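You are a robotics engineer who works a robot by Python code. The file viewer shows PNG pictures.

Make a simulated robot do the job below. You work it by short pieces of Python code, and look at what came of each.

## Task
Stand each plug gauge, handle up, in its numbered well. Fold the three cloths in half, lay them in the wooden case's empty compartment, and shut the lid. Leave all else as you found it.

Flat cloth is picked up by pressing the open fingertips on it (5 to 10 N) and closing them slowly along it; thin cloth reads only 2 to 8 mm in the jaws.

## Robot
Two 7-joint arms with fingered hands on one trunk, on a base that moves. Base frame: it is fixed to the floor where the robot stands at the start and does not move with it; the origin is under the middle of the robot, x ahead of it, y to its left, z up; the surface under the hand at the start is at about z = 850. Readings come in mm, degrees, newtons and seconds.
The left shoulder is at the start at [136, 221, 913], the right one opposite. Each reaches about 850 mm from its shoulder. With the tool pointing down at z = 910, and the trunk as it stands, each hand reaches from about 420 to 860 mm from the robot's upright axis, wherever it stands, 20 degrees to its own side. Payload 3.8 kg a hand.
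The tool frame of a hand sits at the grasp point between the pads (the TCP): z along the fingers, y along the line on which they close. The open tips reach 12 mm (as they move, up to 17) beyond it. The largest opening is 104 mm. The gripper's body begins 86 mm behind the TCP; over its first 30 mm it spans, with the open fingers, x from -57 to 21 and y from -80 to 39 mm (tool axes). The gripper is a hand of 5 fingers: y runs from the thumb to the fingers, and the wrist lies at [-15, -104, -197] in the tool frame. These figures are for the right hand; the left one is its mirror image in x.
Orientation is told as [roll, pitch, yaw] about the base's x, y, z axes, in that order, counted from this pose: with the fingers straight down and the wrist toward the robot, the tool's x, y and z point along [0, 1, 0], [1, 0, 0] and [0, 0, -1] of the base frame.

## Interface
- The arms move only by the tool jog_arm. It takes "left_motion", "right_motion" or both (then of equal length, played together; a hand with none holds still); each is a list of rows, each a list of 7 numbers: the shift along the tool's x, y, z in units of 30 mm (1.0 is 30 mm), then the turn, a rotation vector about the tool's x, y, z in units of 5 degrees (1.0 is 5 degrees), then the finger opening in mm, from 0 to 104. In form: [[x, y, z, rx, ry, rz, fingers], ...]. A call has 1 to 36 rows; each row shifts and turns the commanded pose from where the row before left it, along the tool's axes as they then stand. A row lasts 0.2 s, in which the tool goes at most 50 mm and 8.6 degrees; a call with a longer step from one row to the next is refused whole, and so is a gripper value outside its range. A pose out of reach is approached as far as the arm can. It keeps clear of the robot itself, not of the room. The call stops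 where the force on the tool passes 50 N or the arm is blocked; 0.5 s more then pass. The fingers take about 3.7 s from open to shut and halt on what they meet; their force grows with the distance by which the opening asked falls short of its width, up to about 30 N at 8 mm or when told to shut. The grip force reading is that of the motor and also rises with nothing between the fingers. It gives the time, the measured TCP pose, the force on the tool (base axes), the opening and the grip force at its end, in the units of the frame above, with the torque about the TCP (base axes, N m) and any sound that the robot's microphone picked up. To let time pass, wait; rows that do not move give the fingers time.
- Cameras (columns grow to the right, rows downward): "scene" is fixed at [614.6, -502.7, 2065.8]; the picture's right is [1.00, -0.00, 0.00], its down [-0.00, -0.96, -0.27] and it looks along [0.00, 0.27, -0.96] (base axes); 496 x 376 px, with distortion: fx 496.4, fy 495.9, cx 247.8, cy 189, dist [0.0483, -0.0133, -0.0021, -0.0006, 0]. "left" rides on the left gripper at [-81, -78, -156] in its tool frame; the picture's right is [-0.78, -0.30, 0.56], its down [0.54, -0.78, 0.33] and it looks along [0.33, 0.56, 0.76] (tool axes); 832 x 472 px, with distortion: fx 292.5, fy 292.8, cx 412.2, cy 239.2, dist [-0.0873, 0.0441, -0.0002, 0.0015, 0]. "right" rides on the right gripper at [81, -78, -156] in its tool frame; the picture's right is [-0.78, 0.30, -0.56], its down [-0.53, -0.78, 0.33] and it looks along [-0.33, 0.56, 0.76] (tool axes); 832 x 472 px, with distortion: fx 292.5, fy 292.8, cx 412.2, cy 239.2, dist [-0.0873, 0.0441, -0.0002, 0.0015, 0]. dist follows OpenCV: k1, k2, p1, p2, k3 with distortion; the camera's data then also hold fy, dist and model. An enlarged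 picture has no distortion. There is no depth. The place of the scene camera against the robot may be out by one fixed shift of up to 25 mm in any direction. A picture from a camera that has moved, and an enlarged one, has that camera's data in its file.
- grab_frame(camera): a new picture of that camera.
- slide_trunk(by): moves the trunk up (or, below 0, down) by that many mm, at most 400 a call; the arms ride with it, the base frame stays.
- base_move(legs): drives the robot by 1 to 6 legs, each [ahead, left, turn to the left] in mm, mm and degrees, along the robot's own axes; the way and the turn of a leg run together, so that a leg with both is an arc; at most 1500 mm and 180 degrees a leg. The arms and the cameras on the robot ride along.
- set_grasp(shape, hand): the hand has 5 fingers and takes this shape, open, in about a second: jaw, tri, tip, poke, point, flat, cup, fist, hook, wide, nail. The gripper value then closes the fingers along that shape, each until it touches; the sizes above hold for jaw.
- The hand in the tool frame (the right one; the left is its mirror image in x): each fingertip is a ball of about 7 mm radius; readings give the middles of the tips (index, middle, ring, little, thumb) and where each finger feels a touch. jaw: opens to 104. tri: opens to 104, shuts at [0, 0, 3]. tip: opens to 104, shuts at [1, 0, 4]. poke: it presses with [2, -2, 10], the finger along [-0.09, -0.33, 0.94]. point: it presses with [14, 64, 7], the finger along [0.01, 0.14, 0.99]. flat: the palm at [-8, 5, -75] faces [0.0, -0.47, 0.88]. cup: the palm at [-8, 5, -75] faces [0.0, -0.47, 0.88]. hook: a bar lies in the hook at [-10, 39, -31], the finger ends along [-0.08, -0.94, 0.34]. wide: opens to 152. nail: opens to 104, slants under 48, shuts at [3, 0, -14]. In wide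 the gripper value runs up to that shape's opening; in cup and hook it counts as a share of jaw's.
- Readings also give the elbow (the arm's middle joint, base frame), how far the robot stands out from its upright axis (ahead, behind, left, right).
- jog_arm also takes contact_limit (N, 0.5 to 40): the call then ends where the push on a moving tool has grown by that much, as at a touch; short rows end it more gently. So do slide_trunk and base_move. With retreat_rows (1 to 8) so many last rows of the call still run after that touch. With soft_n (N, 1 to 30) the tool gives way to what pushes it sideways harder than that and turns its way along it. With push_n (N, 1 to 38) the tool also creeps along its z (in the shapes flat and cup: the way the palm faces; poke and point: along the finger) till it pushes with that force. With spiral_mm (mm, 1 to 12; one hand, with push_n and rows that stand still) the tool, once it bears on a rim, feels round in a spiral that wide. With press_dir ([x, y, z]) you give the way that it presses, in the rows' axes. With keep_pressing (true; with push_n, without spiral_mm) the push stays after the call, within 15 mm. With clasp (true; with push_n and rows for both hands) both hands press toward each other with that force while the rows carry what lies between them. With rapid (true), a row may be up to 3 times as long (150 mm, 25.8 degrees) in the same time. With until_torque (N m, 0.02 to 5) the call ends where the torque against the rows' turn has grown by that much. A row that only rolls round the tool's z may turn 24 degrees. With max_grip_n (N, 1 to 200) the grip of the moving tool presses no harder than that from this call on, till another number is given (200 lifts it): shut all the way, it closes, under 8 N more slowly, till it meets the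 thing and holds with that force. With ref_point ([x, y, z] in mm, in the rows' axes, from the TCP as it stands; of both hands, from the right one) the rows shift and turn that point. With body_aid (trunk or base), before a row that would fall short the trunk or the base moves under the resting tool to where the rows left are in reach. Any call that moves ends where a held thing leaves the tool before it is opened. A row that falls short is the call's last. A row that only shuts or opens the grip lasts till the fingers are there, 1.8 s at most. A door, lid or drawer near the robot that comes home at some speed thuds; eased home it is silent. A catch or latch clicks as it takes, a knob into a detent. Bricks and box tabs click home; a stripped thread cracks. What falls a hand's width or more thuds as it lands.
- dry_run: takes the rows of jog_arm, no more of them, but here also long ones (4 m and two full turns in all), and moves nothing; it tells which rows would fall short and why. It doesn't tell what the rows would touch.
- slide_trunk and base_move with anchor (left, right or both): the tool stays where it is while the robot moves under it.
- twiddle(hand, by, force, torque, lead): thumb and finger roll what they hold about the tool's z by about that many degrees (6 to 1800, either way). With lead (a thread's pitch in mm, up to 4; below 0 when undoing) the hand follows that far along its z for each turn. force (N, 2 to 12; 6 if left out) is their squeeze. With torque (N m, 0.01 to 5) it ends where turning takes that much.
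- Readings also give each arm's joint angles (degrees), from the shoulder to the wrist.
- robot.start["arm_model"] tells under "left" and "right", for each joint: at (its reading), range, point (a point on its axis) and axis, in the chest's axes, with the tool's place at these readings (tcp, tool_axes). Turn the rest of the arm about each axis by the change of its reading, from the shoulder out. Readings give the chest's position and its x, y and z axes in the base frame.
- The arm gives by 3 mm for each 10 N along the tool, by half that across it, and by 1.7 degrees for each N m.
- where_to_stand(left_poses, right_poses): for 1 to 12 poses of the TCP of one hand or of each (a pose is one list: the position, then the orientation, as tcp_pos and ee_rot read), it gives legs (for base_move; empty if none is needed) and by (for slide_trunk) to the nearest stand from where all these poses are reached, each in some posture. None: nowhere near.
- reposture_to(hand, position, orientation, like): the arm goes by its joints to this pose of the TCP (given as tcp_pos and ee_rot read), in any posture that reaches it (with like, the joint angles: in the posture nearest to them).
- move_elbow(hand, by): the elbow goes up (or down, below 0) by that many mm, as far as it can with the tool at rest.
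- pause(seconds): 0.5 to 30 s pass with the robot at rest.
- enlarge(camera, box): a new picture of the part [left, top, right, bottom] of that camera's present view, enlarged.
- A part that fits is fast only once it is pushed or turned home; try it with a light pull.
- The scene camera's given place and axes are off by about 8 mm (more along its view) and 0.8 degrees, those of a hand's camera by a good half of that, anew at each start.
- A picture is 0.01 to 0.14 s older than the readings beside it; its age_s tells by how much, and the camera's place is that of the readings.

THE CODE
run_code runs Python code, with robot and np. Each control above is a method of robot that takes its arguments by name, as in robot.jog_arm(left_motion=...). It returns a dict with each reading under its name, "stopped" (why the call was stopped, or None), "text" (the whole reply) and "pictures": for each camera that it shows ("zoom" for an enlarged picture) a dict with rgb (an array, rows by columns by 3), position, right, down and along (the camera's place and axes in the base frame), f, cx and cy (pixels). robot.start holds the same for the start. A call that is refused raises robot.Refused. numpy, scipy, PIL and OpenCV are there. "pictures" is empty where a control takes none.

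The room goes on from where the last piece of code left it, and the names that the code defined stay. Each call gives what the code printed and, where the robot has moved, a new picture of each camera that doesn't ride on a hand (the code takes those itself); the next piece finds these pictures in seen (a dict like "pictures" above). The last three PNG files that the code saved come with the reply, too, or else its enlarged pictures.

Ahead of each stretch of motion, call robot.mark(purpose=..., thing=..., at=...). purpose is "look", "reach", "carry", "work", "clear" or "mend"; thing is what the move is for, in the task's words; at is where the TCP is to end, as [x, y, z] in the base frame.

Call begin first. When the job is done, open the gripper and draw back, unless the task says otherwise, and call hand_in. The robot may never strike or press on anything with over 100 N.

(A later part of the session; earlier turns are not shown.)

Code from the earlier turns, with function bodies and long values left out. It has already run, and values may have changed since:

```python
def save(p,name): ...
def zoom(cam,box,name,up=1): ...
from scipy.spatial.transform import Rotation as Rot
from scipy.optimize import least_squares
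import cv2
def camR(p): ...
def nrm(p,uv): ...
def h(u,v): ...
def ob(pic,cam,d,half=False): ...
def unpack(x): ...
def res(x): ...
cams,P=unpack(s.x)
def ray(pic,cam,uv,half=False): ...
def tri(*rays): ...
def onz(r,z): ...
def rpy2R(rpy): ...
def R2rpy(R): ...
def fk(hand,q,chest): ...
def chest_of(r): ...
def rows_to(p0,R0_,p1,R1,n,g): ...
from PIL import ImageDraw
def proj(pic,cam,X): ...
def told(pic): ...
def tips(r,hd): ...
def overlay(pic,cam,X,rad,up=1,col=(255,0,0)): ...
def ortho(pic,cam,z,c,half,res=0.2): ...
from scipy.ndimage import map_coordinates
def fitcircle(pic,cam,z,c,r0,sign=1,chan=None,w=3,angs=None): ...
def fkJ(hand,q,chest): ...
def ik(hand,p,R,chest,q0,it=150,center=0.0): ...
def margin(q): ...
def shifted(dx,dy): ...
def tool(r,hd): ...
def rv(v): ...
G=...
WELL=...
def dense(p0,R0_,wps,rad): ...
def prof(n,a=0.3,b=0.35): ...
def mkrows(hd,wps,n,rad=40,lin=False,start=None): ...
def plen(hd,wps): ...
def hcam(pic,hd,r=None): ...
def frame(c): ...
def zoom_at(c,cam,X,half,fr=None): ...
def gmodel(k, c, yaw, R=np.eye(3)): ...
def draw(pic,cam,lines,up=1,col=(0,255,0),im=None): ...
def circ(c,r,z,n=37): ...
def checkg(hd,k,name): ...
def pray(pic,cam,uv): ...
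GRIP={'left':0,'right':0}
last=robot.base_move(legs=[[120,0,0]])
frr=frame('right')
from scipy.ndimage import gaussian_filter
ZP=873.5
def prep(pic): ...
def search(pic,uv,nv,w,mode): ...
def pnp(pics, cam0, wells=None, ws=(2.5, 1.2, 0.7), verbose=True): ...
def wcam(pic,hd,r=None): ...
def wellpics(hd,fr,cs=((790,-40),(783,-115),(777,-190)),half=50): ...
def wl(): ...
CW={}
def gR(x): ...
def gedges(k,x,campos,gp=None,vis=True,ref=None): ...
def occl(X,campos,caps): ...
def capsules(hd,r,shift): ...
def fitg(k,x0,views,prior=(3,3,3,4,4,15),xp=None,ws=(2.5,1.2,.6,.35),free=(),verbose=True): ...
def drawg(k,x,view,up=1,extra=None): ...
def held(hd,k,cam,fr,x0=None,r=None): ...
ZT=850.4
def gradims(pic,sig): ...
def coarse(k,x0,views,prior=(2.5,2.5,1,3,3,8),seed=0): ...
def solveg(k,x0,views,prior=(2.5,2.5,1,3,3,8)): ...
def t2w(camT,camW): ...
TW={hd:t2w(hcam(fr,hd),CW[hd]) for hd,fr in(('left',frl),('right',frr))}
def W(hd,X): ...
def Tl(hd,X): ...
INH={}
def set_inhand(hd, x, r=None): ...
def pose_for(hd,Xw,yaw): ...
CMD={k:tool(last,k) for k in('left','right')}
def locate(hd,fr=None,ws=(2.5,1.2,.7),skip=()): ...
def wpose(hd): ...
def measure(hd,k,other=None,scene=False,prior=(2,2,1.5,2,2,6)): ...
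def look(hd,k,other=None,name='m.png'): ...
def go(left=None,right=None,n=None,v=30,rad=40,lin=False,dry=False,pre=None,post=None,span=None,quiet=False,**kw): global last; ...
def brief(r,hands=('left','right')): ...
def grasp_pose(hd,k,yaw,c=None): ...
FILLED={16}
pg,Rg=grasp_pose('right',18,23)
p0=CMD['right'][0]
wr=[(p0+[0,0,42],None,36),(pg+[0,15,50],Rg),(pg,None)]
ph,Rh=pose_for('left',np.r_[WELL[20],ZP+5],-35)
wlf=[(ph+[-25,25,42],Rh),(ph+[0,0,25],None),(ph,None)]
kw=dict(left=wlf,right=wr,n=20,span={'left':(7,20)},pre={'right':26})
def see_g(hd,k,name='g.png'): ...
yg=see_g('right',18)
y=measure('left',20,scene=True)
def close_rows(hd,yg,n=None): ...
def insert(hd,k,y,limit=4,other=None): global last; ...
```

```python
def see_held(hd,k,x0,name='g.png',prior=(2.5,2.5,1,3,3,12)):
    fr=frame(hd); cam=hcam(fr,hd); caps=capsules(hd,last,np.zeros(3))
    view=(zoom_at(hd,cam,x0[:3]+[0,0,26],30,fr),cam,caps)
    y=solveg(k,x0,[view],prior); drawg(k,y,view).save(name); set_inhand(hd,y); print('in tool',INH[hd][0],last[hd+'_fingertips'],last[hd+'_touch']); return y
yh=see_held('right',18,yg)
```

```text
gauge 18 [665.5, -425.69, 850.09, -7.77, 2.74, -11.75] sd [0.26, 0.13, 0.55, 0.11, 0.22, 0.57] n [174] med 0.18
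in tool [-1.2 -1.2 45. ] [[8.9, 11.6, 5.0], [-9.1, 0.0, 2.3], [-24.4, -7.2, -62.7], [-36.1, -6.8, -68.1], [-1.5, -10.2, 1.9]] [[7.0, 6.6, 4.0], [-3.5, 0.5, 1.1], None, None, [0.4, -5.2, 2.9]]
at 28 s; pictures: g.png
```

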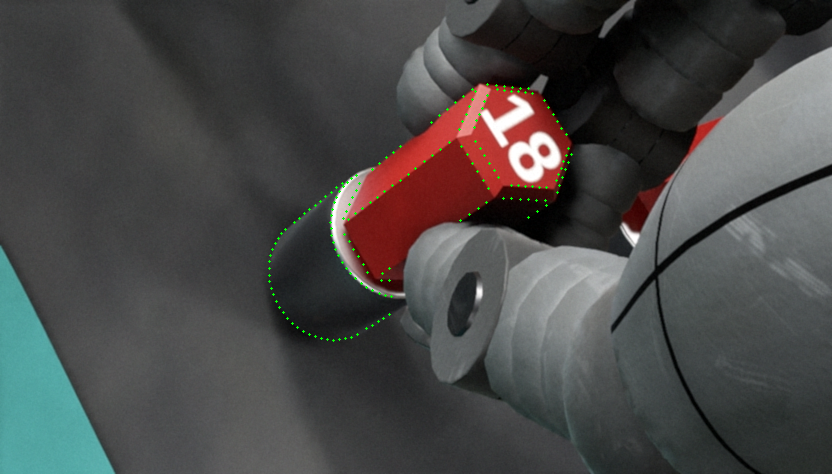

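```python
FILLED.add(20)
def grasp_pose(hd,k,yaw,c=None):
    R=rpy2R([0,0,yaw]); c=Tl(hd,np.r_[G[k][:2],ZT]) if c is None else c
    return c-R@np.array([0,0,47]),R
pg,Rg=grasp_pose('left',22,-62); p0=CMD['left'][0]
wlf=[(p0+[0,0,45],None,40),(pg+[0,0,50],Rg)]
pr=CMD['right'][0]
kw=dict(left=wlf,right=[(pr+[0,0,14],None)],n=11,pre={'left':26},rad=30)
if go(dry=True,**kw):
    robot.mark(purpose='reach',thing='plug gauge 22',at=pg.tolist()); go(**kw)
    last=robot.set_grasp(shape='tip',hand='left'); GRIP['left']=102; print(last['left_fingertips'])
yh=see_held('right',18,np.r_[yh[:3]+[0,0,14],yh[3:]],prior=(2,2,1,3,3,8))
yg=see_g('left',22,'m.png')
```

```text
n 11 ['every row is in reach']
t 31.4 stopped: None
  left [677.8, 112.8, 949.5] [-0.1, 0.0, -61.5] F [-0.1, -0.1, -0.1] w 40.7 gf 0.0 elb [457.2, 425.1, 975.1] q [130, 49, -68, 98, 109, -83, -6] touch []
  right [666.0, -423.2, 908.8] [-0.4, 0.1, 22.8] F [-0.4, 0.2, -0.5] w 2.6 gf 10.0 elb [299.7, -511.0, 927.9] q [108, 86, -48, 98, 100, -86, -8] touch [1, 1, 0, 0, 1]
   left told-target [-1.9 -0.2  0.1]
   right told-target [-0.8  0.6  0.3]
[[-1.2, 56.3, 3.1], [8.9, -4.6, -45.9], [24.4, -7.2, -54.7], [37.2, -8.5, -61.6], [-0.5, -58.7, 1.9]]
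gauge 18 [664.83, -422.68, 864.08, -4.98, 2.11, -13.42] sd [0.25, 0.12, 0.53, 0.1, 0.2, 0.56] n [177] med 0.16
in tool [ 1.5 -1.1 44.9] [[9.5, 11.2, 4.5], [-9.1, -1.0, 0.6], [-24.2, -5.0, -66.6], [-36.7, -6.4, -70.1], [0.2, -10.8, 2.9]] [[8.3, 7.7, 3.8], [-4.2, 0.8, -0.6], None, None, [1.4, -6.1, 2.7]]
gauge 22 [679.87, 112.12, 853.25, -0.05, -0.59, -4.23] sd [0.25, 0.08, 0.64, 0.09, 0.16, 0.46] n [229] med 0.17
gauge in tool [ 0.9  1.2 96.6] vs expected [ 0.2 -0.8  0.8]
at 35 s; pictures: scene, g.png, m.png
```

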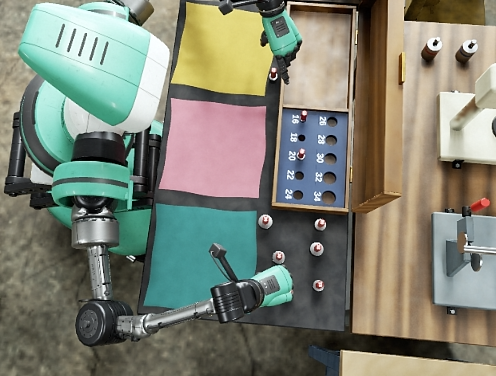

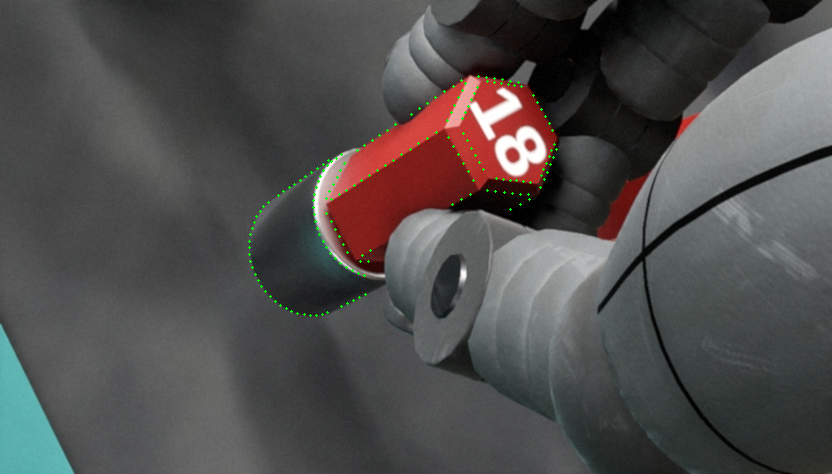

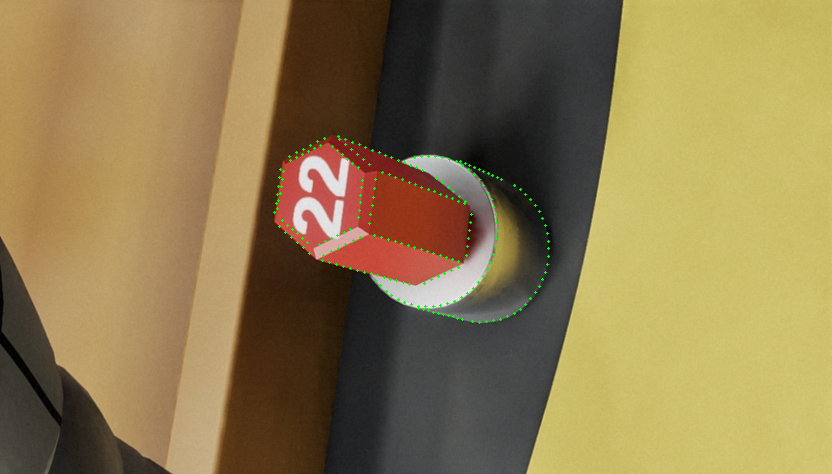

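```python
DX=[];DN=[]
for kk in (16,18,20,22,24,26,28,30,32,34):
    c=np.array(WELL[kk]); zz=zoom_at('scene',cams['S'],np.r_[c-[20,0],ZP],30)
    im,g=ortho(zz,cams['S'],ZP,c-[kk/2+10,-1],20,0.1); f=gaussian_filter(im[...,0].astype(float),2)
    lo,hi=np.median(f),np.percentile(f,97); m=(f>(lo+hi)/2).astype(np.uint8)
    gy,gx=np.gradient(f)
    for ct in cv2.findContours(m,cv2.RETR_LIST,cv2.CHAIN_APPROX_NONE)[0]:
        ct=ct[:,0][::10]
        if len(ct)<6 or ct.min()<3 or ct.max()>396: continue
        for u,v in ct:
            X=np.array([c[0]-kk/2-10+g[u],c[1]+1-g[v]]); n_=np.array([gx[v,u],-gy[v,u],0])
            if np.linalg.norm(X-c)>kk/2+1.2 and abs(g[u])<10: DX.append(np.r_[X,ZP,kk]);DN.append(n_/np.linalg.norm(n_))
DX=np.array(DX);DN=np.array(DN); print(len(DX))
zz=zoom_at('scene',cams['S'],np.r_[785,-110,ZP],130); im=draw(zz,cams['S'],[],2); d=ImageDraw.Draw(im)
for u,v in (proj(zz,cams['S'],DX[:,:3])[0]+.5)*2-.5: d.point((u,v),fill=(255,0,0))
im.save('a.png')
pg,Rg=grasp_pose('left',22,-63,yg[:3]-[0,0,.5])
ph,Rh=pose_for('right',np.r_[WELL[18],ZP+5],12); p0=CMD['right'][0]
def carry(p0,ph,Rh,top=52): return [(np.r_[p0[:2],ph[2]+top],None),(ph+[0,0,top],Rh),(ph,None)]
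kw=dict(left=[(pg,Rg,36)],right=carry(p0,ph,Rh),rad=35,span={'left':(0,15)},n=17)
if go(dry=True,**kw):
    robot.mark(purpose='carry',thing='plug gauge 18',at=ph.tolist()); go(**kw)
```

```text
1284
n 17 ['every row is in reach']
t 48.9 stopped: None
  left [678.1, 112.5, 900.1] [-0.2, 0.1, -62.4] F [0.2, 0.1, -0.2] w 33.1 gf 0.1 elb [449.9, 437.0, 953.9] q [126, 53, -70, 104, 108, -78, -7] touch []
  right [752.6, -66.9, 920.4] [3.3, -3.6, 11.8] F [-0.4, 0.0, -0.3] w 3.9 gf 9.8 elb [508.0, -367.1, 943.9] q [120, 35, -61, 99, 68, -91, 48] touch [1, 1, 0, 0, 1]
   left told-target [-1.8  0.4  0.3]
   right told-target [ 0.4  0.8 -2.1]
at 49 s; pictures: scene, a.png
```

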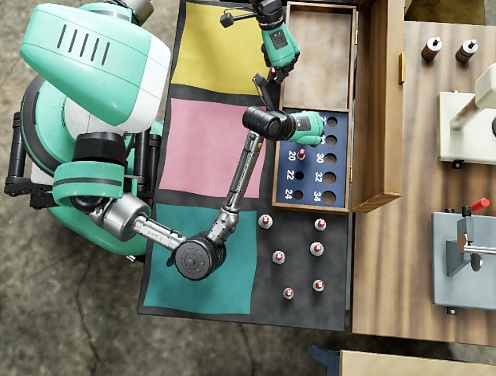

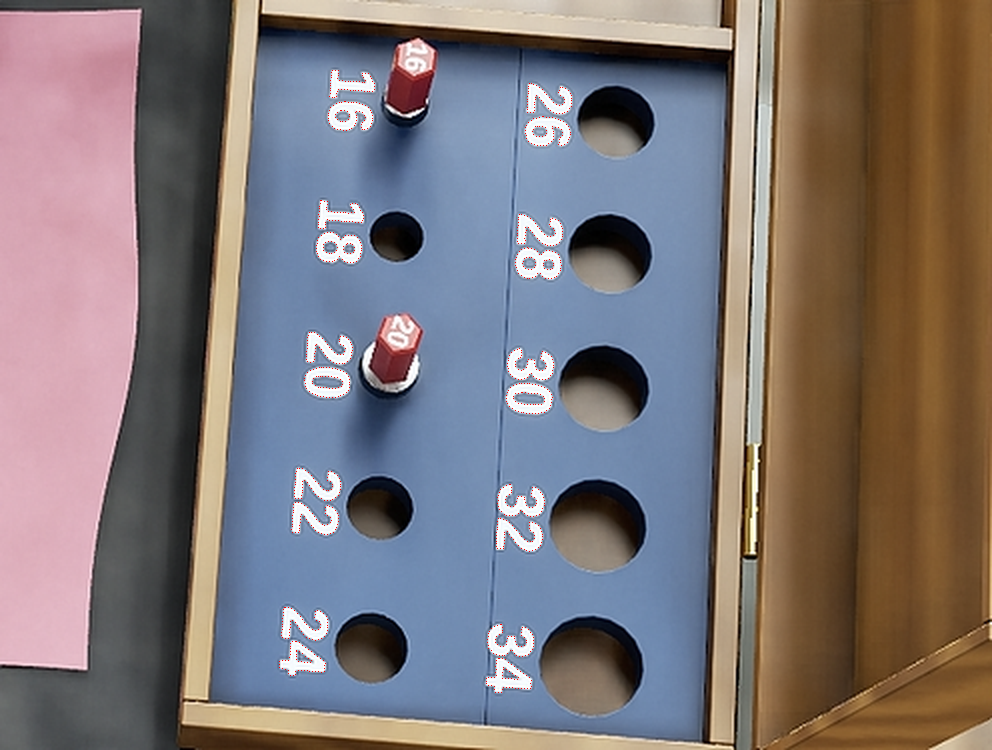

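```python
def pnp(pics,cam0,wells=None,ws=(2.5,1.2,0.7),verbose=True,caps=()):
    a=np.radians(np.arange(0,360,6)); X=[];N=[];K=[]
    for k in WELL:
        if k in FILLED: continue
        n_=np.c_[np.cos(a),np.sin(a),0*a]; X.append(np.r_[WELL[k],ZP]+n_*(k/2+0.5)); N.append(n_); K+=[0]*len(a)
    X=np.vstack(X+[DX[:,:3]]);N=np.vstack(N+[DN]); K=np.array(K+[1]*len(DX)); T=np.cross([0,0,1],N); x=np.zeros(6)
    caps=list(caps)+[(np.r_[WELL[k],876],np.r_[WELL[k],907],10) for k in FILLED]
    vis=~occl(X,cam0[0],caps) if caps else np.ones(len(X),bool)
    mk=lambda x:(cam0[0]+x[:3],rv(x[3:])@cam0[1])
    for w in ws:
        D=[]
        for pic in pics:
            cam=mk(x); uv,dd=proj(pic,cam,X); tt=proj(pic,cam,X+T*.1)[0]-uv; nv=np.c_[tt[:,1],-tt[:,0]]; nv/=np.linalg.norm(nv,axis=1)[:,None]
            nv*=np.sign(np.sum(nv*(proj(pic,cam,X+N*.1)[0]-uv),1))[:,None]
            sc_=pic['f']/np.median(dd); ims=prep(pic); ww=max(2,w*sc_); t=np.arange(-ww,ww+.01,.25)
            U=uv[:,0,None]+nv[:,0,None]*t; V=uv[:,1,None]+nv[:,1,None]*t; vals=np.array([map_coordinates(im,[V,U],order=1,mode='nearest') for im in ims]); g=np.gradient(vals,axis=2)*4
            s=np.where(K[:,None]==0,g[2]-.6*g[0],g[0]); kk=np.argmax(s*(1-.3*(t/ww)**2),1); ar=np.arange(len(kk)); sm=s[ar,kk]; H_,W_=ims[0].shape
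            ok=vis&(uv[:,0]>ww)&(uv[:,0]<W_-ww)&(uv[:,1]>ww)&(uv[:,1]<H_-ww)&(kk>0)&(kk<len(t)-1)&(sm>np.where(K==0,4,12))
            side=np.clip(kk+np.where(K==0,10,-10),0,len(t)-1); ok&=(vals[2][ar,side]-vals[0][ar,side]>15)
            D.append((pic,ok,uv+nv*t[kk][:,None],nv,sc_))
        def f(x):
            e=np.concatenate([(np.sum((proj(pic,mk(x),X[ok])[0]-q[ok])*nv[ok],1)/sc_/0.15) for pic,ok,q,nv,sc_ in D if ok.any()]); c_=max(1,w*2)
            return np.r_[np.sign(e)*c_*np.sqrt(np.log1p((e/c_)**2)),x[:3]/1.5,x[3:]/0.2]
        s=least_squares(f,x); x=s.x
    if verbose: print('pnp',x.round(2).tolist(),'n',[int((d[1]&(K==0)).sum()) for d in D],[int((d[1]&(K==1)).sum()) for d in D],'med mm',round(np.median(np.abs(s.fun[:-6]))*.15,3))
    return mk(x)
def locate(hd,fr=None,ws=(3,2,1.2,.7),skip=()):
    fr=fr or frame(hd); cT=hcam(fr,hd); c0=(W(hd,cT[0]),TW[hd][0]@cT[1])
    pics=[zoom_at(hd,c0,np.r_[c,ZP],50,fr) for c in((783,-35),(776,-112),(770,-190))]
    p=tool(last,hd)[0]; caps=capsules(hd,last,W(hd,p)-p)
    for k in skip: caps.append((np.r_[WELL[k],884],np.r_[WELL[k],925],k/2+2))
    cam=pnp(pics,c0,ws=ws,caps=caps); TW[hd]=t2w(cT,cam); return fr,cam,pics
yg=see_g('left',22)
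y=measure('right',18,other='left')
```

```text
gauge 22 [679.57, 111.93, 853.39, -0.1, -0.55, -4.41] sd [0.23, 0.08, 0.49, 0.09, 0.17, 0.45] n [218] med 0.17
gauge in tool [ 1.2  1.3 46.7] vs expected [-0.1 -1.   0.9]
pnp [-0.4, -0.28, -0.04, -0.05, -0.01, -0.03] n [104, 94, 149] [307, 403, 437] med mm 0.077
expected [752.  -58.2 876.5  -0.3  -0.2 -23.9]
pnp [1.62, 1.17, -0.4, 0.06, 0.32, 0.06] n [151, 128, 158] [470, 375, 485] med mm 0.069
gauge 18 [753.54, -58.92, 876.44, -0.14, -2.06, -28.08] sd [0.29, 0.13, 0.6, 0.13, 0.18, 0.57] n [174] med 0.2
gauge 18 [753.42, -58.86, 876.72, -0.18, -2.06, -27.91] sd [0.07, 0.07, 0.07, 0.09, 0.09, 0.39] n [175, 192] med 0.25
bottom - well [ 1.8 -0.6  3.2] tilt [-0.2 -2.1]
at 49 s; pictures: g.png, m.png
```

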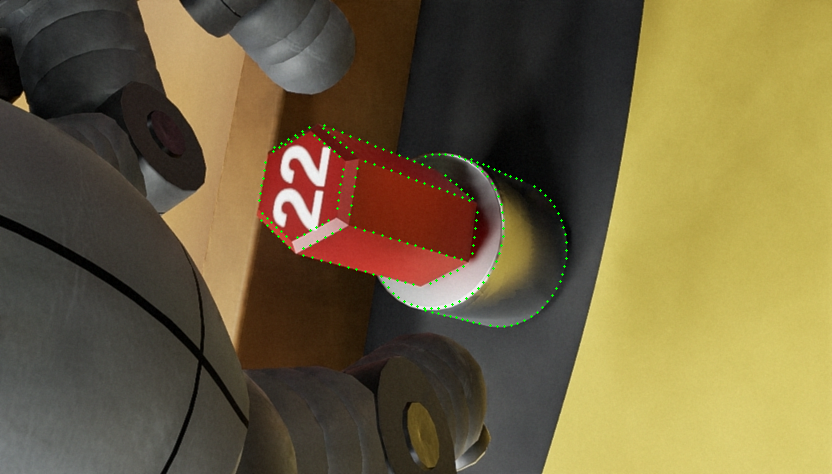

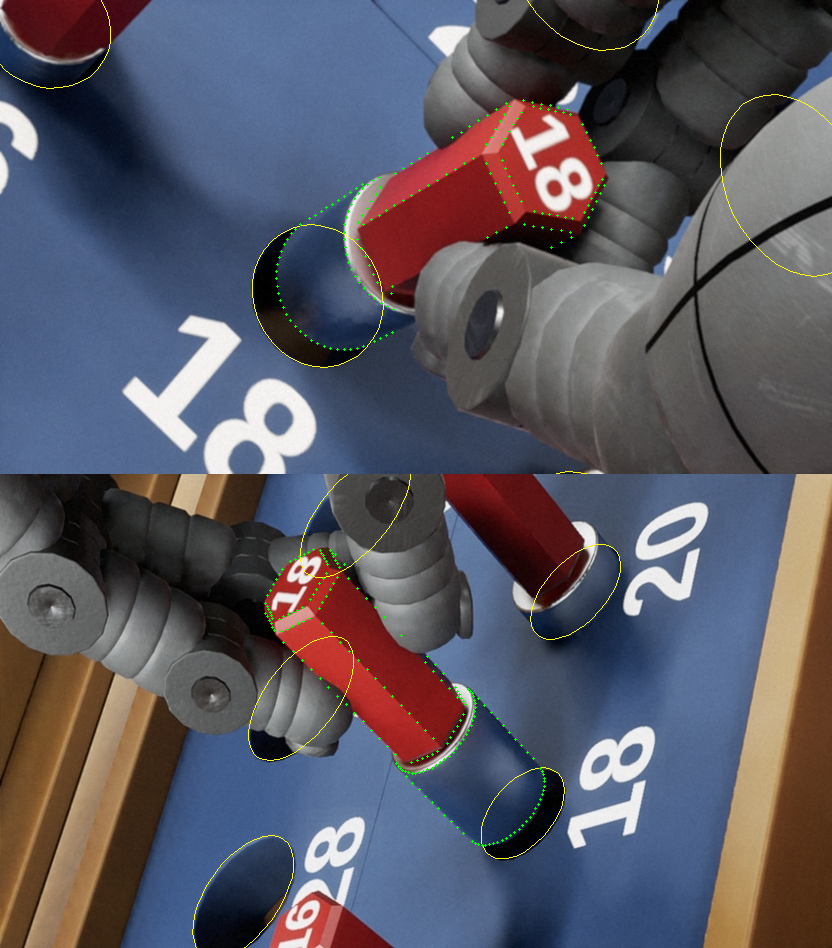

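```python
def close_rows(hd,yg,n=None):
    p,R=tool(last,hd); T=np.array(last[hd+'_fingertips']); mid=(T[0]+T[4])/2
    d=R.T@(yg[:3]-p)-np.array([mid[0],mid[1],47]); d[2]=np.clip(d[2],-2,2); print('close shift',d,'tips',T[[0,4]].tolist())
    rows=[[float(v) for v in d/30]+[0,0,0,0]]; CMD[hd]=(CMD[hd][0]+CMD[hd][1]@d,CMD[hd][1]); GRIP[hd]=0
    return rows+[[0]*7]*((n or 2)-1)
ok=insert('right',18,y,other=('left',yg)); look('right',18,'left')
yh=see_held('left',22,yg)
```

```text
close shift [ 1.1  1.4 -0.3] tips [[-0.1, 25.5, 3.8], [0.3, -25.8, 2.6]]
t 51.2 stopped: None
  right [752.8, -67.0, 902.6] [3.8, -1.6, 11.8] F [-0.5, 0.6, 3.1] w 3.2 gf 9.8 elb [509.0, -366.9, 936.0] q [118, 35, -62, 99, 68, -91, 48] touch [1, 1, 0, 0, 1]
  left [679.3, 111.9, 900.5] [-0.1, 0.1, -62.4] F [0.1, 0.1, -0.2] w 7.3 gf 9.9 elb [450.9, 436.1, 954.1] q [126, 52, -70, 104, 107, -78, -7] touch [1, 0, 0, 0, 1]
bottom now [752.1 -58.8 858.8  -0.1   0.  -27.9]
gauge 22 [679.69, 112.0, 853.82, 0.04, -0.66, -5.82] sd [0.24, 0.1, 0.52, 0.1, 0.19, 0.56] n [177] med 0.23
in tool [ 0.5  0.2 46.7] [[-1.2, 9.7, 3.6], [8.9, -2.9, -57.5], [24.1, -6.4, -64.5], [35.3, -5.7, -69.3], [0.1, -12.8, 3.6]] [[-0.7, 6.0, 3.9], None, None, None, [0.0, -8.3, 2.9]]
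at 51 s; pictures: scene, m.png, g.png
```

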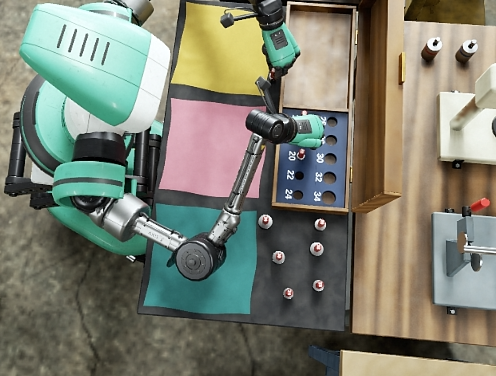

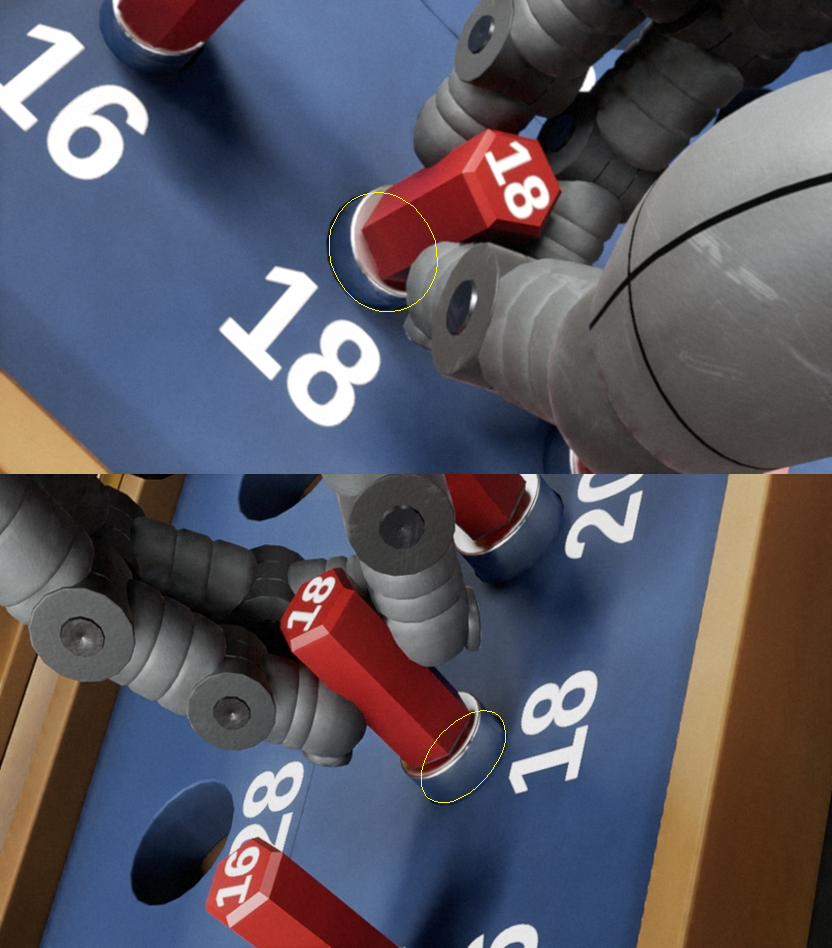

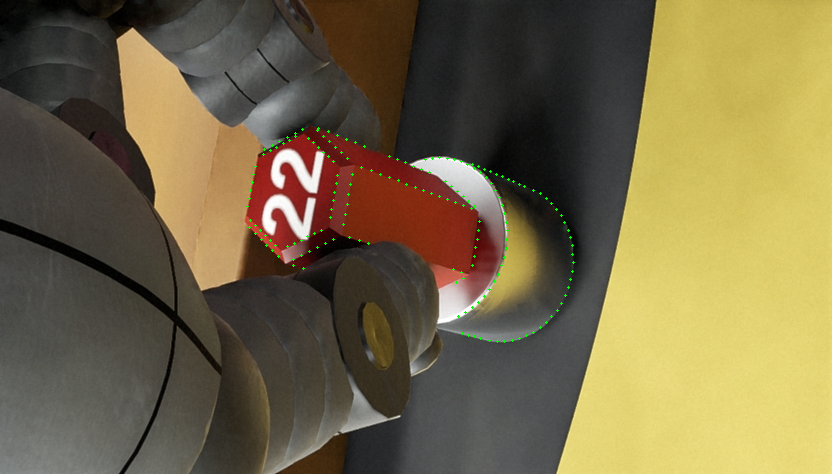

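```python
FILLED.add(18)
def sync():
    for k in CMD:
        p,R=tool(last,k); CMD[k]=(p-[0,0,.4],R)
sync()
pg,Rg=grasp_pose('right',26,2); p0=CMD['right'][0]
wr=[(p0+[0,0,45],None,40),(pg+[0,0,50],Rg)]
ph,Rh=pose_for('left',np.r_[WELL[22],ZP+5],-35)
kw=dict(left=carry(CMD['left'][0],ph,Rh),right=wr,n=19,span={'left':(4,19),'right':(0,15)},pre={'right':26},rad=35)
if go(dry=True,**kw):
    robot.mark(purpose='carry',thing='plug gauge 22 (right hand on to gauge 26)',at=ph.tolist()); go(**kw)
    robot.mark(purpose='reach',thing='plug gauge 26',at=pg.tolist())
    last=robot.set_grasp(shape='tip',hand='right'); GRIP['right']=102; print(last['right_fingertips'])
    yg=see_g('right',26)
    y=measure('left',22,scene=True)
```

```text
n 19 ['every row is in reach']
t 56.6 stopped: None
  left [736.4, -162.5, 929.6] [-0.4, -0.3, -35.4] F [0.2, -0.2, -0.9] w 7.4 gf 9.5 elb [522.0, 196.0, 1032.0] q [140, 1, -84, 66, 89, -74, 34] touch [1, 0, 0, 0, 1]
  right [777.7, -431.5, 944.5] [0.0, 0.0, 2.0] F [-0.7, 0.2, 0.4] w 40.0 gf 0.0 elb [412.9, -467.1, 941.0] q [120, 62, -53, 75, 75, -92, 6] touch []
   left told-target [-1.3 -0.8  0.4]
   right told-target [-1.2  0.  -0.8]
[[2.7, 57.9, 2.6], [-8.7, -3.7, -43.5], [-25.1, -6.7, -54.8], [-35.5, -7.9, -62.3], [-0.7, -58.4, 2.4]]
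gauge 26 [779.0, -430.73, 849.26, 0.17, 0.12, 2.56] sd [0.19, 0.16, 0.58, 0.14, 0.14, 0.46] n [227] med 0.27
gauge in tool [ 0.6  1.2 95. ] vs expected [0.1 0.8 0.9]
pnp [-2.13, -0.9, 1.22, -0.11, -0.37, -0.03] n [87, 90, 148] [477, 340, 282] med mm 0.061
expected [ 740.9 -159.7  880.6   -0.1   -0.6   21.6]
gauge 22 [740.45, -160.04, 880.37, -0.18, -0.41, 24.37] sd [0.26, 0.08, 0.58, 0.11, 0.2, 0.54] n [174] med 0.18
gauge 22 [740.32, -160.05, 880.64, -0.16, -0.46, 24.27] sd [0.08, 0.07, 0.13, 0.09, 0.1, 0.47] n [174, 181] med 0.29
bottom - well [-2.6 -2.   7.1] tilt [-0.2 -0.5]
at 58 s; pictures: scene, g.png, m.png
```

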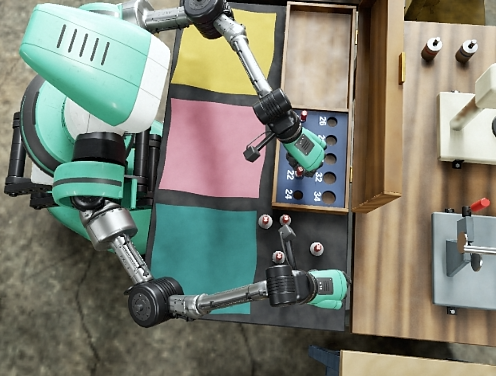

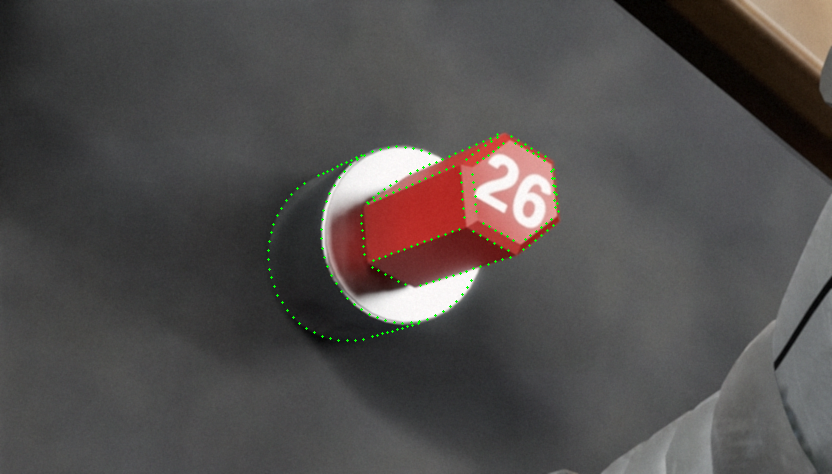

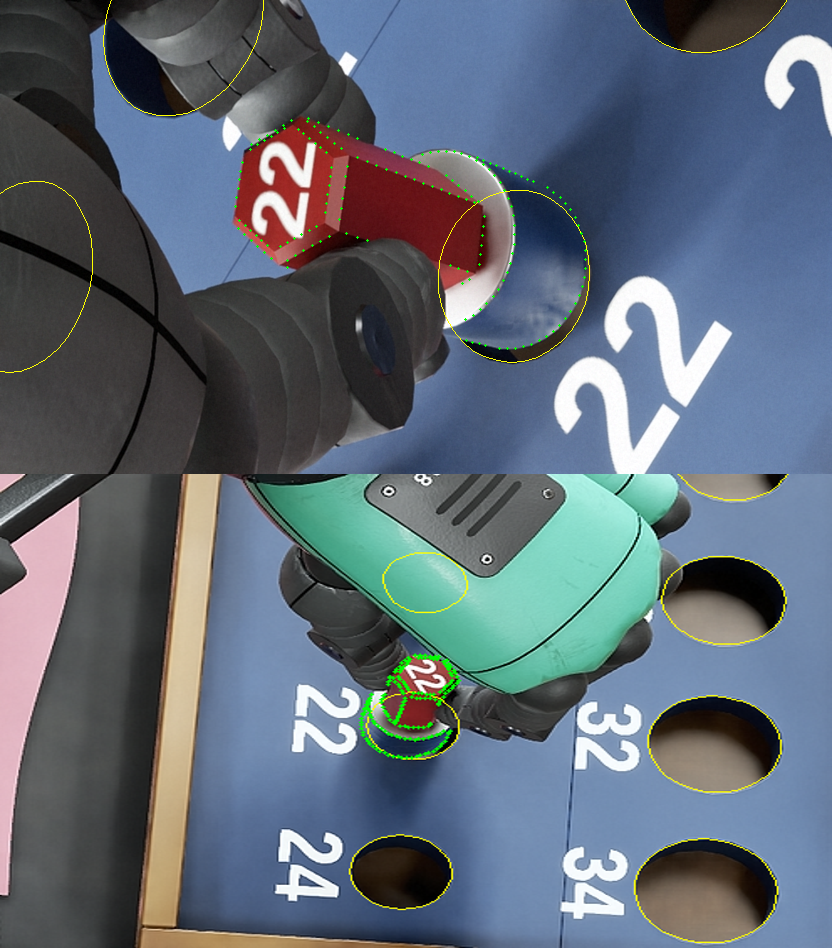

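```python
def insert(hd,k,y,limit=4,other=None):
    global last
    zs=[876.3,874.8,873,870.5,866.5,862.5,859.8,858.4,857.6]
    if y[2]>878.5: zs=[y[2]-1.5]+zs
    elif y[2]<877: zs[0]=y[2]-0.3
    p0,R0_=CMD[hd]; c=INH[hd][0]
    dR=rv([-y[3],-y[4],0]); b0=p0+R0_@c; d=np.r_[np.array(WELL[k])-y[:2],0]; R1=dR@R0_
    rows=[];pc,Rc=p0,R0_
    for z in zs:
        p=b0+d+[0,0,z-y[2]]-R1@c
        rows.append([float(v) for v in list(Rc.T@(p-pc)/30)+list(np.degrees(Rot.from_matrix(Rc.T@R1).as_rotvec())/5)+[GRIP[hd]]]); pc,Rc=p,R1
    robot.mark(purpose='carry',thing='plug gauge %d'%k,at=pc.tolist())
    a={hd+'_motion':rows}
    if other:
        ro,_,g=mkrows(other[0],other[1],len(rows)-1,lin=True); a[other[0]+'_motion']=ro+[[0]*6+[g]]; GRIP[other[0]]=g
    r=robot.jog_arm(**a,contact_limit=limit); last=r; sync()
    brief(r,(hd,)+((other[0],) if other else ())); w=wpose(hd); print('bottom now',w); return w[2]<860.5
sync()
pg,Rg=grasp_pose('right',26,2.5,yg[:3]-[0,0.8,0.3])
ok=insert('left',22,y,other=('right',[(pg,Rg,34)])); look('left',22); yg=see_g('right',26)
```

```text
t 60.1 stopped: None
  left [739.7, -160.3, 908.1] [-0.3, 0.4, -35.4] F [0.4, -0.3, 2.8] w 7.4 gf 10.0 elb [526.8, 200.0, 1021.9] q [138, 2, -84, 68, 87, -73, 35] touch [1, 0, 0, 0, 1]
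  right [778.5, -431.8, 896.9] [-0.1, 0.0, 2.5] F [-0.2, 0.2, 0.5] w 32.8 gf 0.1 elb [396.0, -477.9, 922.1] q [112, 66, -53, 81, 76, -86, 8] touch []
bottom now [ 741.9 -157.8  858.9    0.3    0.    24.3]
gauge 26 [779.55, -431.16, 849.04, 0.1, 0.15, 2.61] sd [0.21, 0.17, 0.51, 0.16, 0.15, 0.46] n [203] med 0.26
gauge in tool [ 0.7  1.1 47.9] vs expected [0.7 0.4 0.7]
at 60 s; pictures: scene, m.png, g.png
```

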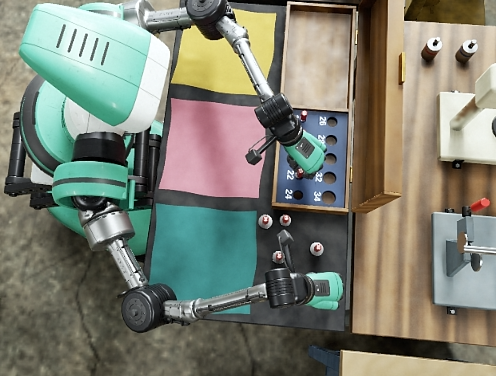

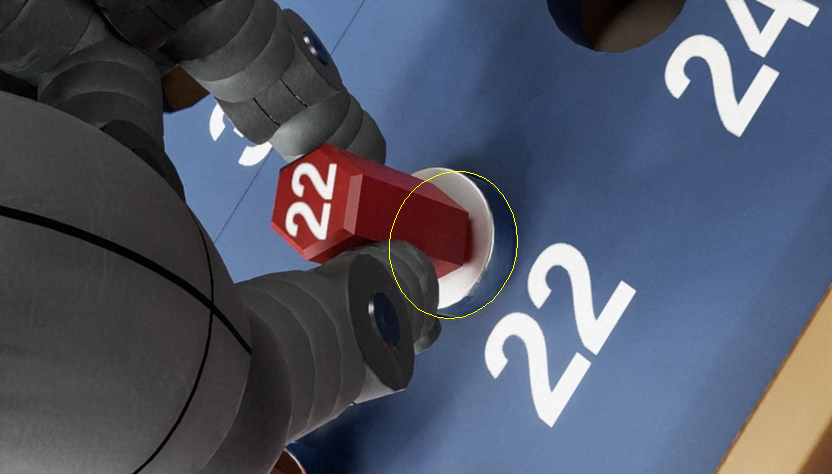

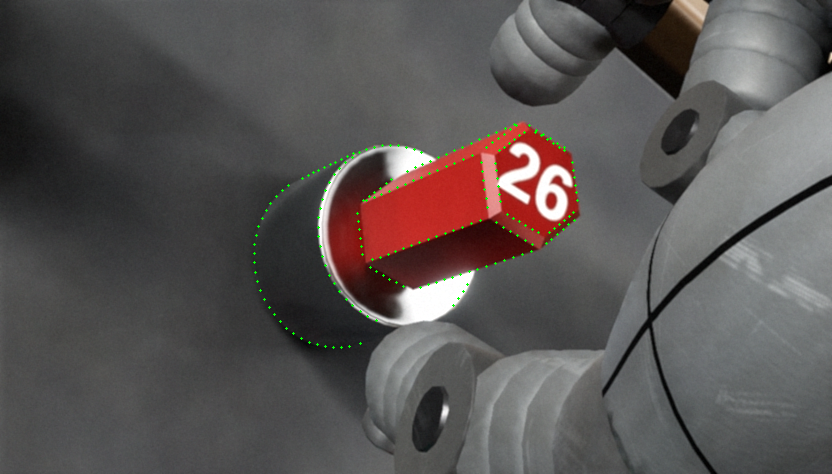

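```python
FILLED.add(22)
p0=CMD['left'][0]
rl,poses,g=mkrows('left',[(p0+[0,0,45],None,40),([630,170,965],[0,0,-45])],14,30)
rr=close_rows('right',yg,15)
robot.mark(purpose='clear',thing='plug gauge 22 (right hand closes on gauge 26)',at=[630,170,965])
last=robot.jog_arm(left_motion=[[0]*6+[26]]*3+rl,right_motion=rr+[[0]*7]*2,max_grip_n=12); GRIP['left']=40; sync(); brief(last)
yh=see_held('right',26,yg,prior=(2,2,1,2,2,6))
ph,Rh=pose_for('right',np.r_[WELL[26],ZP+5],2)
kw=dict(right=carry(CMD['right'][0],ph,Rh),rad=35)
if np.abs(yh[3:5]).max()<3 and go(dry=True,**kw):
    robot.mark(purpose='carry',thing='plug gauge 26',at=ph.tolist()); go(**kw); y=measure('right',26,other='left')
```

```text
close shift [0.5 1.6 0.9] tips [[0.1, 23.9, 3.7], [0.3, -25.0, 2.9]]
t 63.8 stopped: None
  left [629.4, 170.3, 963.6] [-0.2, -0.4, -44.7] F [0.0, 0.0, 0.0] w 40.0 gf 0.2 elb [396.0, 471.0, 976.1] q [136, 64, -68, 112, 108, -85, 11] touch []
  right [780.6, -431.1, 895.9] [-0.1, 0.1, 2.5] F [-0.4, 0.1, 0.1] w 8.5 gf 12.4 elb [394.9, -479.0, 925.2] q [114, 66, -55, 80, 77, -85, 8] touch [1, 0, 0, 0, 1]
gauge 26 [779.69, -431.6, 849.35, -0.36, 0.77, 4.15] sd [0.22, 0.17, 0.54, 0.18, 0.17, 0.59] n [174] med 0.26
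in tool [-0.4 -0.9 46.6] [[0.5, 9.7, 4.1], [-8.8, -3.8, -58.5], [-25.4, -5.0, -66.2], [-36.9, -5.2, -71.1], [0.0, -12.3, 2.8]] [[1.2, 5.2, 4.0], None, None, None, [-0.5, -7.9, 2.5]]
n 20 ['every row is in reach']
t 68.1 stopped: None
  right [834.2, -18.9, 924.6] [0.5, -0.3, 1.9] F [-0.4, -0.1, -1.2] w 8.3 gf 11.9 elb [540.2, -263.0, 970.9] q [126, 14, -66, 68, 59, -92, 46] touch [1, 0, 0, 0, 1]
   right told-target [1.1 0.7 0.7]
pnp [-0.52, -0.09, 0.13, -0.04, -0.26, 0.06] n [77, 152, 152] [600, 582, 464] med mm 0.081
expected [832.3 -14.1 879.7   0.1  -0.2   4. ]
pnp [1.51, 1.57, 0.67, -0.13, 0.26, -0.0] n [99, 163, 202] [513, 589, 435] med mm 0.083
gauge 26 [832.06, -13.86, 879.78, 0.05, 0.41, 3.13] sd [0.22, 0.17, 0.56, 0.17, 0.16, 0.57] n [181] med 0.2
gauge 26 [831.98, -13.74, 880.1, -0.05, 0.3, 2.85] sd [0.09, 0.07, 0.1, 0.1, 0.11, 0.45] n [177, 182] med 0.51
bottom - well [1.1 1.1 6.6] tilt [-0.1  0.3]
at 68 s; pictures: scene, g.png, m.png
```

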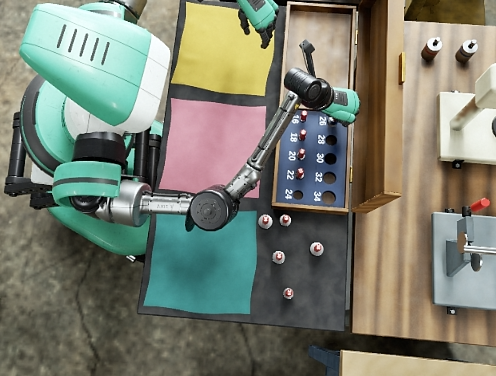

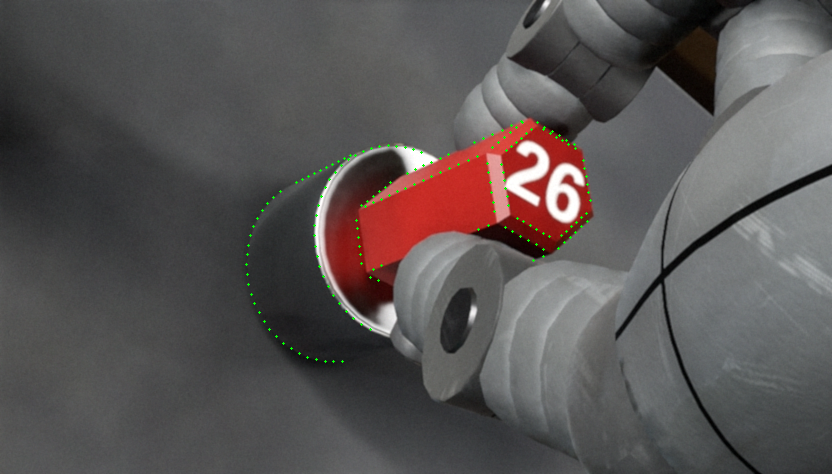

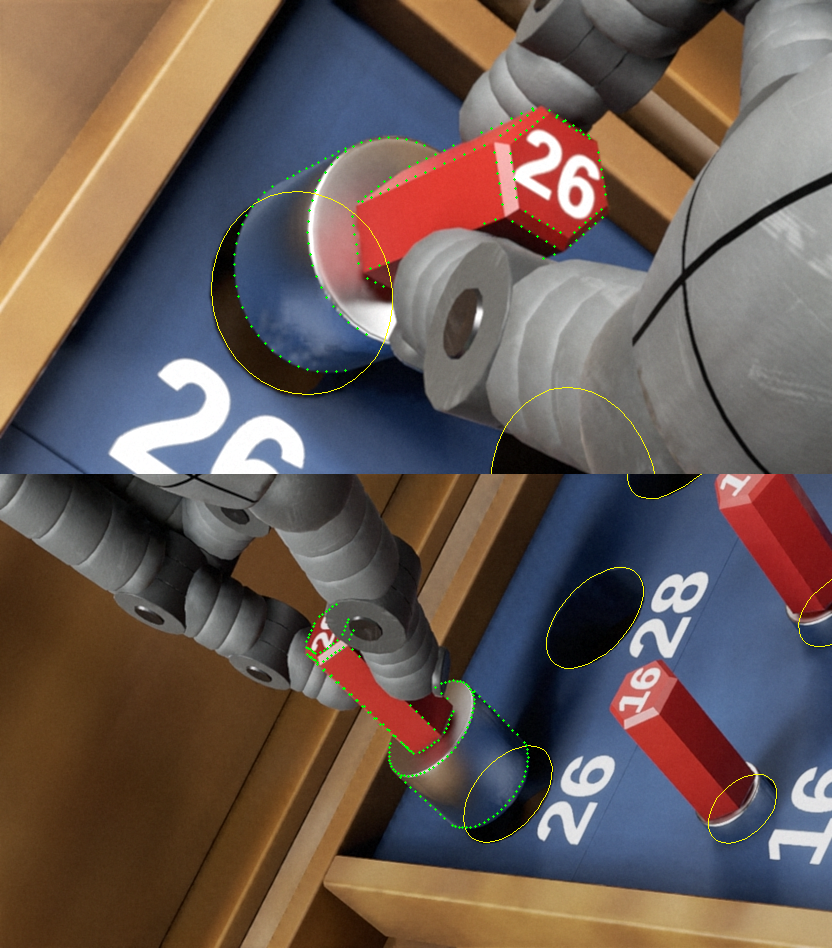

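```python
def to_gauge(k):
    hd='right'; sync(); p0=CMD[hd][0]; pg,Rg=grasp_pose(hd,k,G[k][2]); pg[2]=896
    wr=[(np.r_[p0[:2],948],None,34),(np.r_[pg[:2],945],Rg),(pg,None)]
    kw=dict(right=wr,pre={hd:24},rad=30)
    if go(dry=True,**kw):
        robot.mark(purpose='reach',thing='plug gauge %d'%k,at=pg.tolist()); go(**kw); return see_g(hd,k)
ok=insert('right',26,y); look('right',26,'left')
if ok: FILLED.add(26); yg=to_gauge(28)
```

```text
t 70.9 stopped: stopped in row 10 (right hand): the force on the tool changed by as much as was asked; the commanded pose now lies on the row's line, as far along as the tool got
  right [832.3, -19.9, 905.1] [0.5, -0.7, 1.9] F [-0.4, 0.1, 0.5] w 8.8 gf 12.1 elb [539.0, -273.0, 962.0] q [124, 16, -68, 72, 59, -91, 48] touch [1, 0, 0, 0, 1]
bottom now [830.6 -14.7 860.5  -0.   -0.1   2.9]
n 14 ['every row is in reach']
t 75.1 stopped: None
  right [789.6, -286.4, 894.7] [0.2, 0.2, -6.8] F [-0.5, -0.1, 0.2] w 33.1 gf 0.1 elb [445.1, -443.2, 927.1] q [115, 54, -58, 93, 66, -92, 38] touch []
   right told-target [ 0.1 -0.6 -1.3]
gauge 28 [797.21, -289.92, 850.71, 0.06, 0.08, -8.19] sd [0.56, 0.59, 1.19, 0.31, 0.32, 1.47] n [86] med 0.29
gauge in tool [-2.8  8.1 44. ] vs expected [ 7.7 -4.1  2.7]
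at 75 s; pictures: scene, m.png, g.png
```

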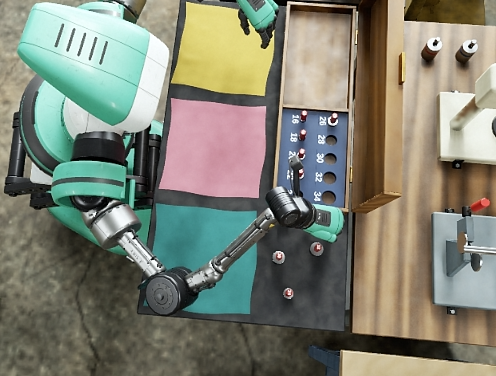

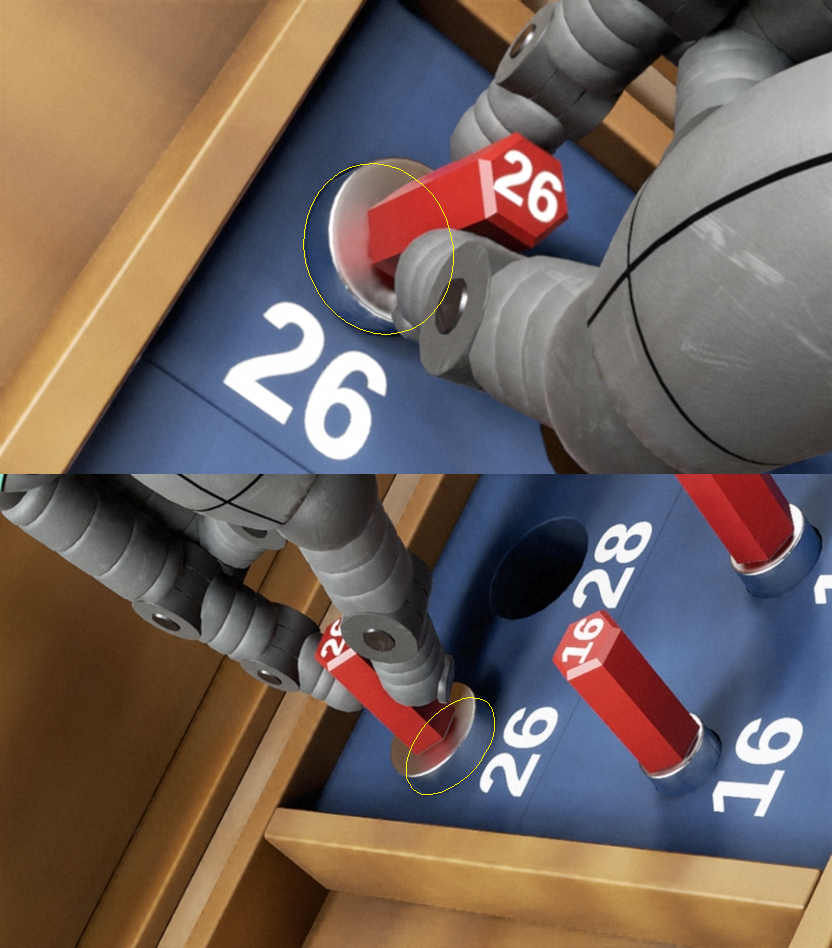

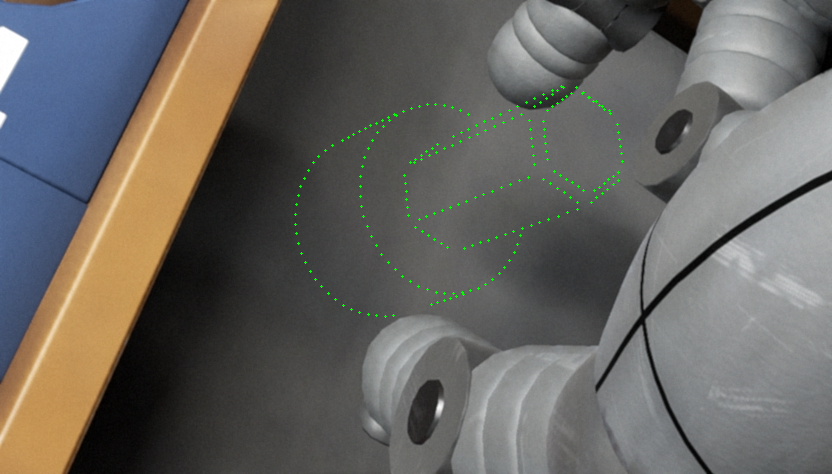

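```python
fr=frame('right'); save(fr,'a.png'); zoom('scene',[240,195,360,310],'b',2); zoom('scene',[265,100,360,215],'c',2)
```

```text
at 75 s; pictures: a.png, b.png, c.png
```

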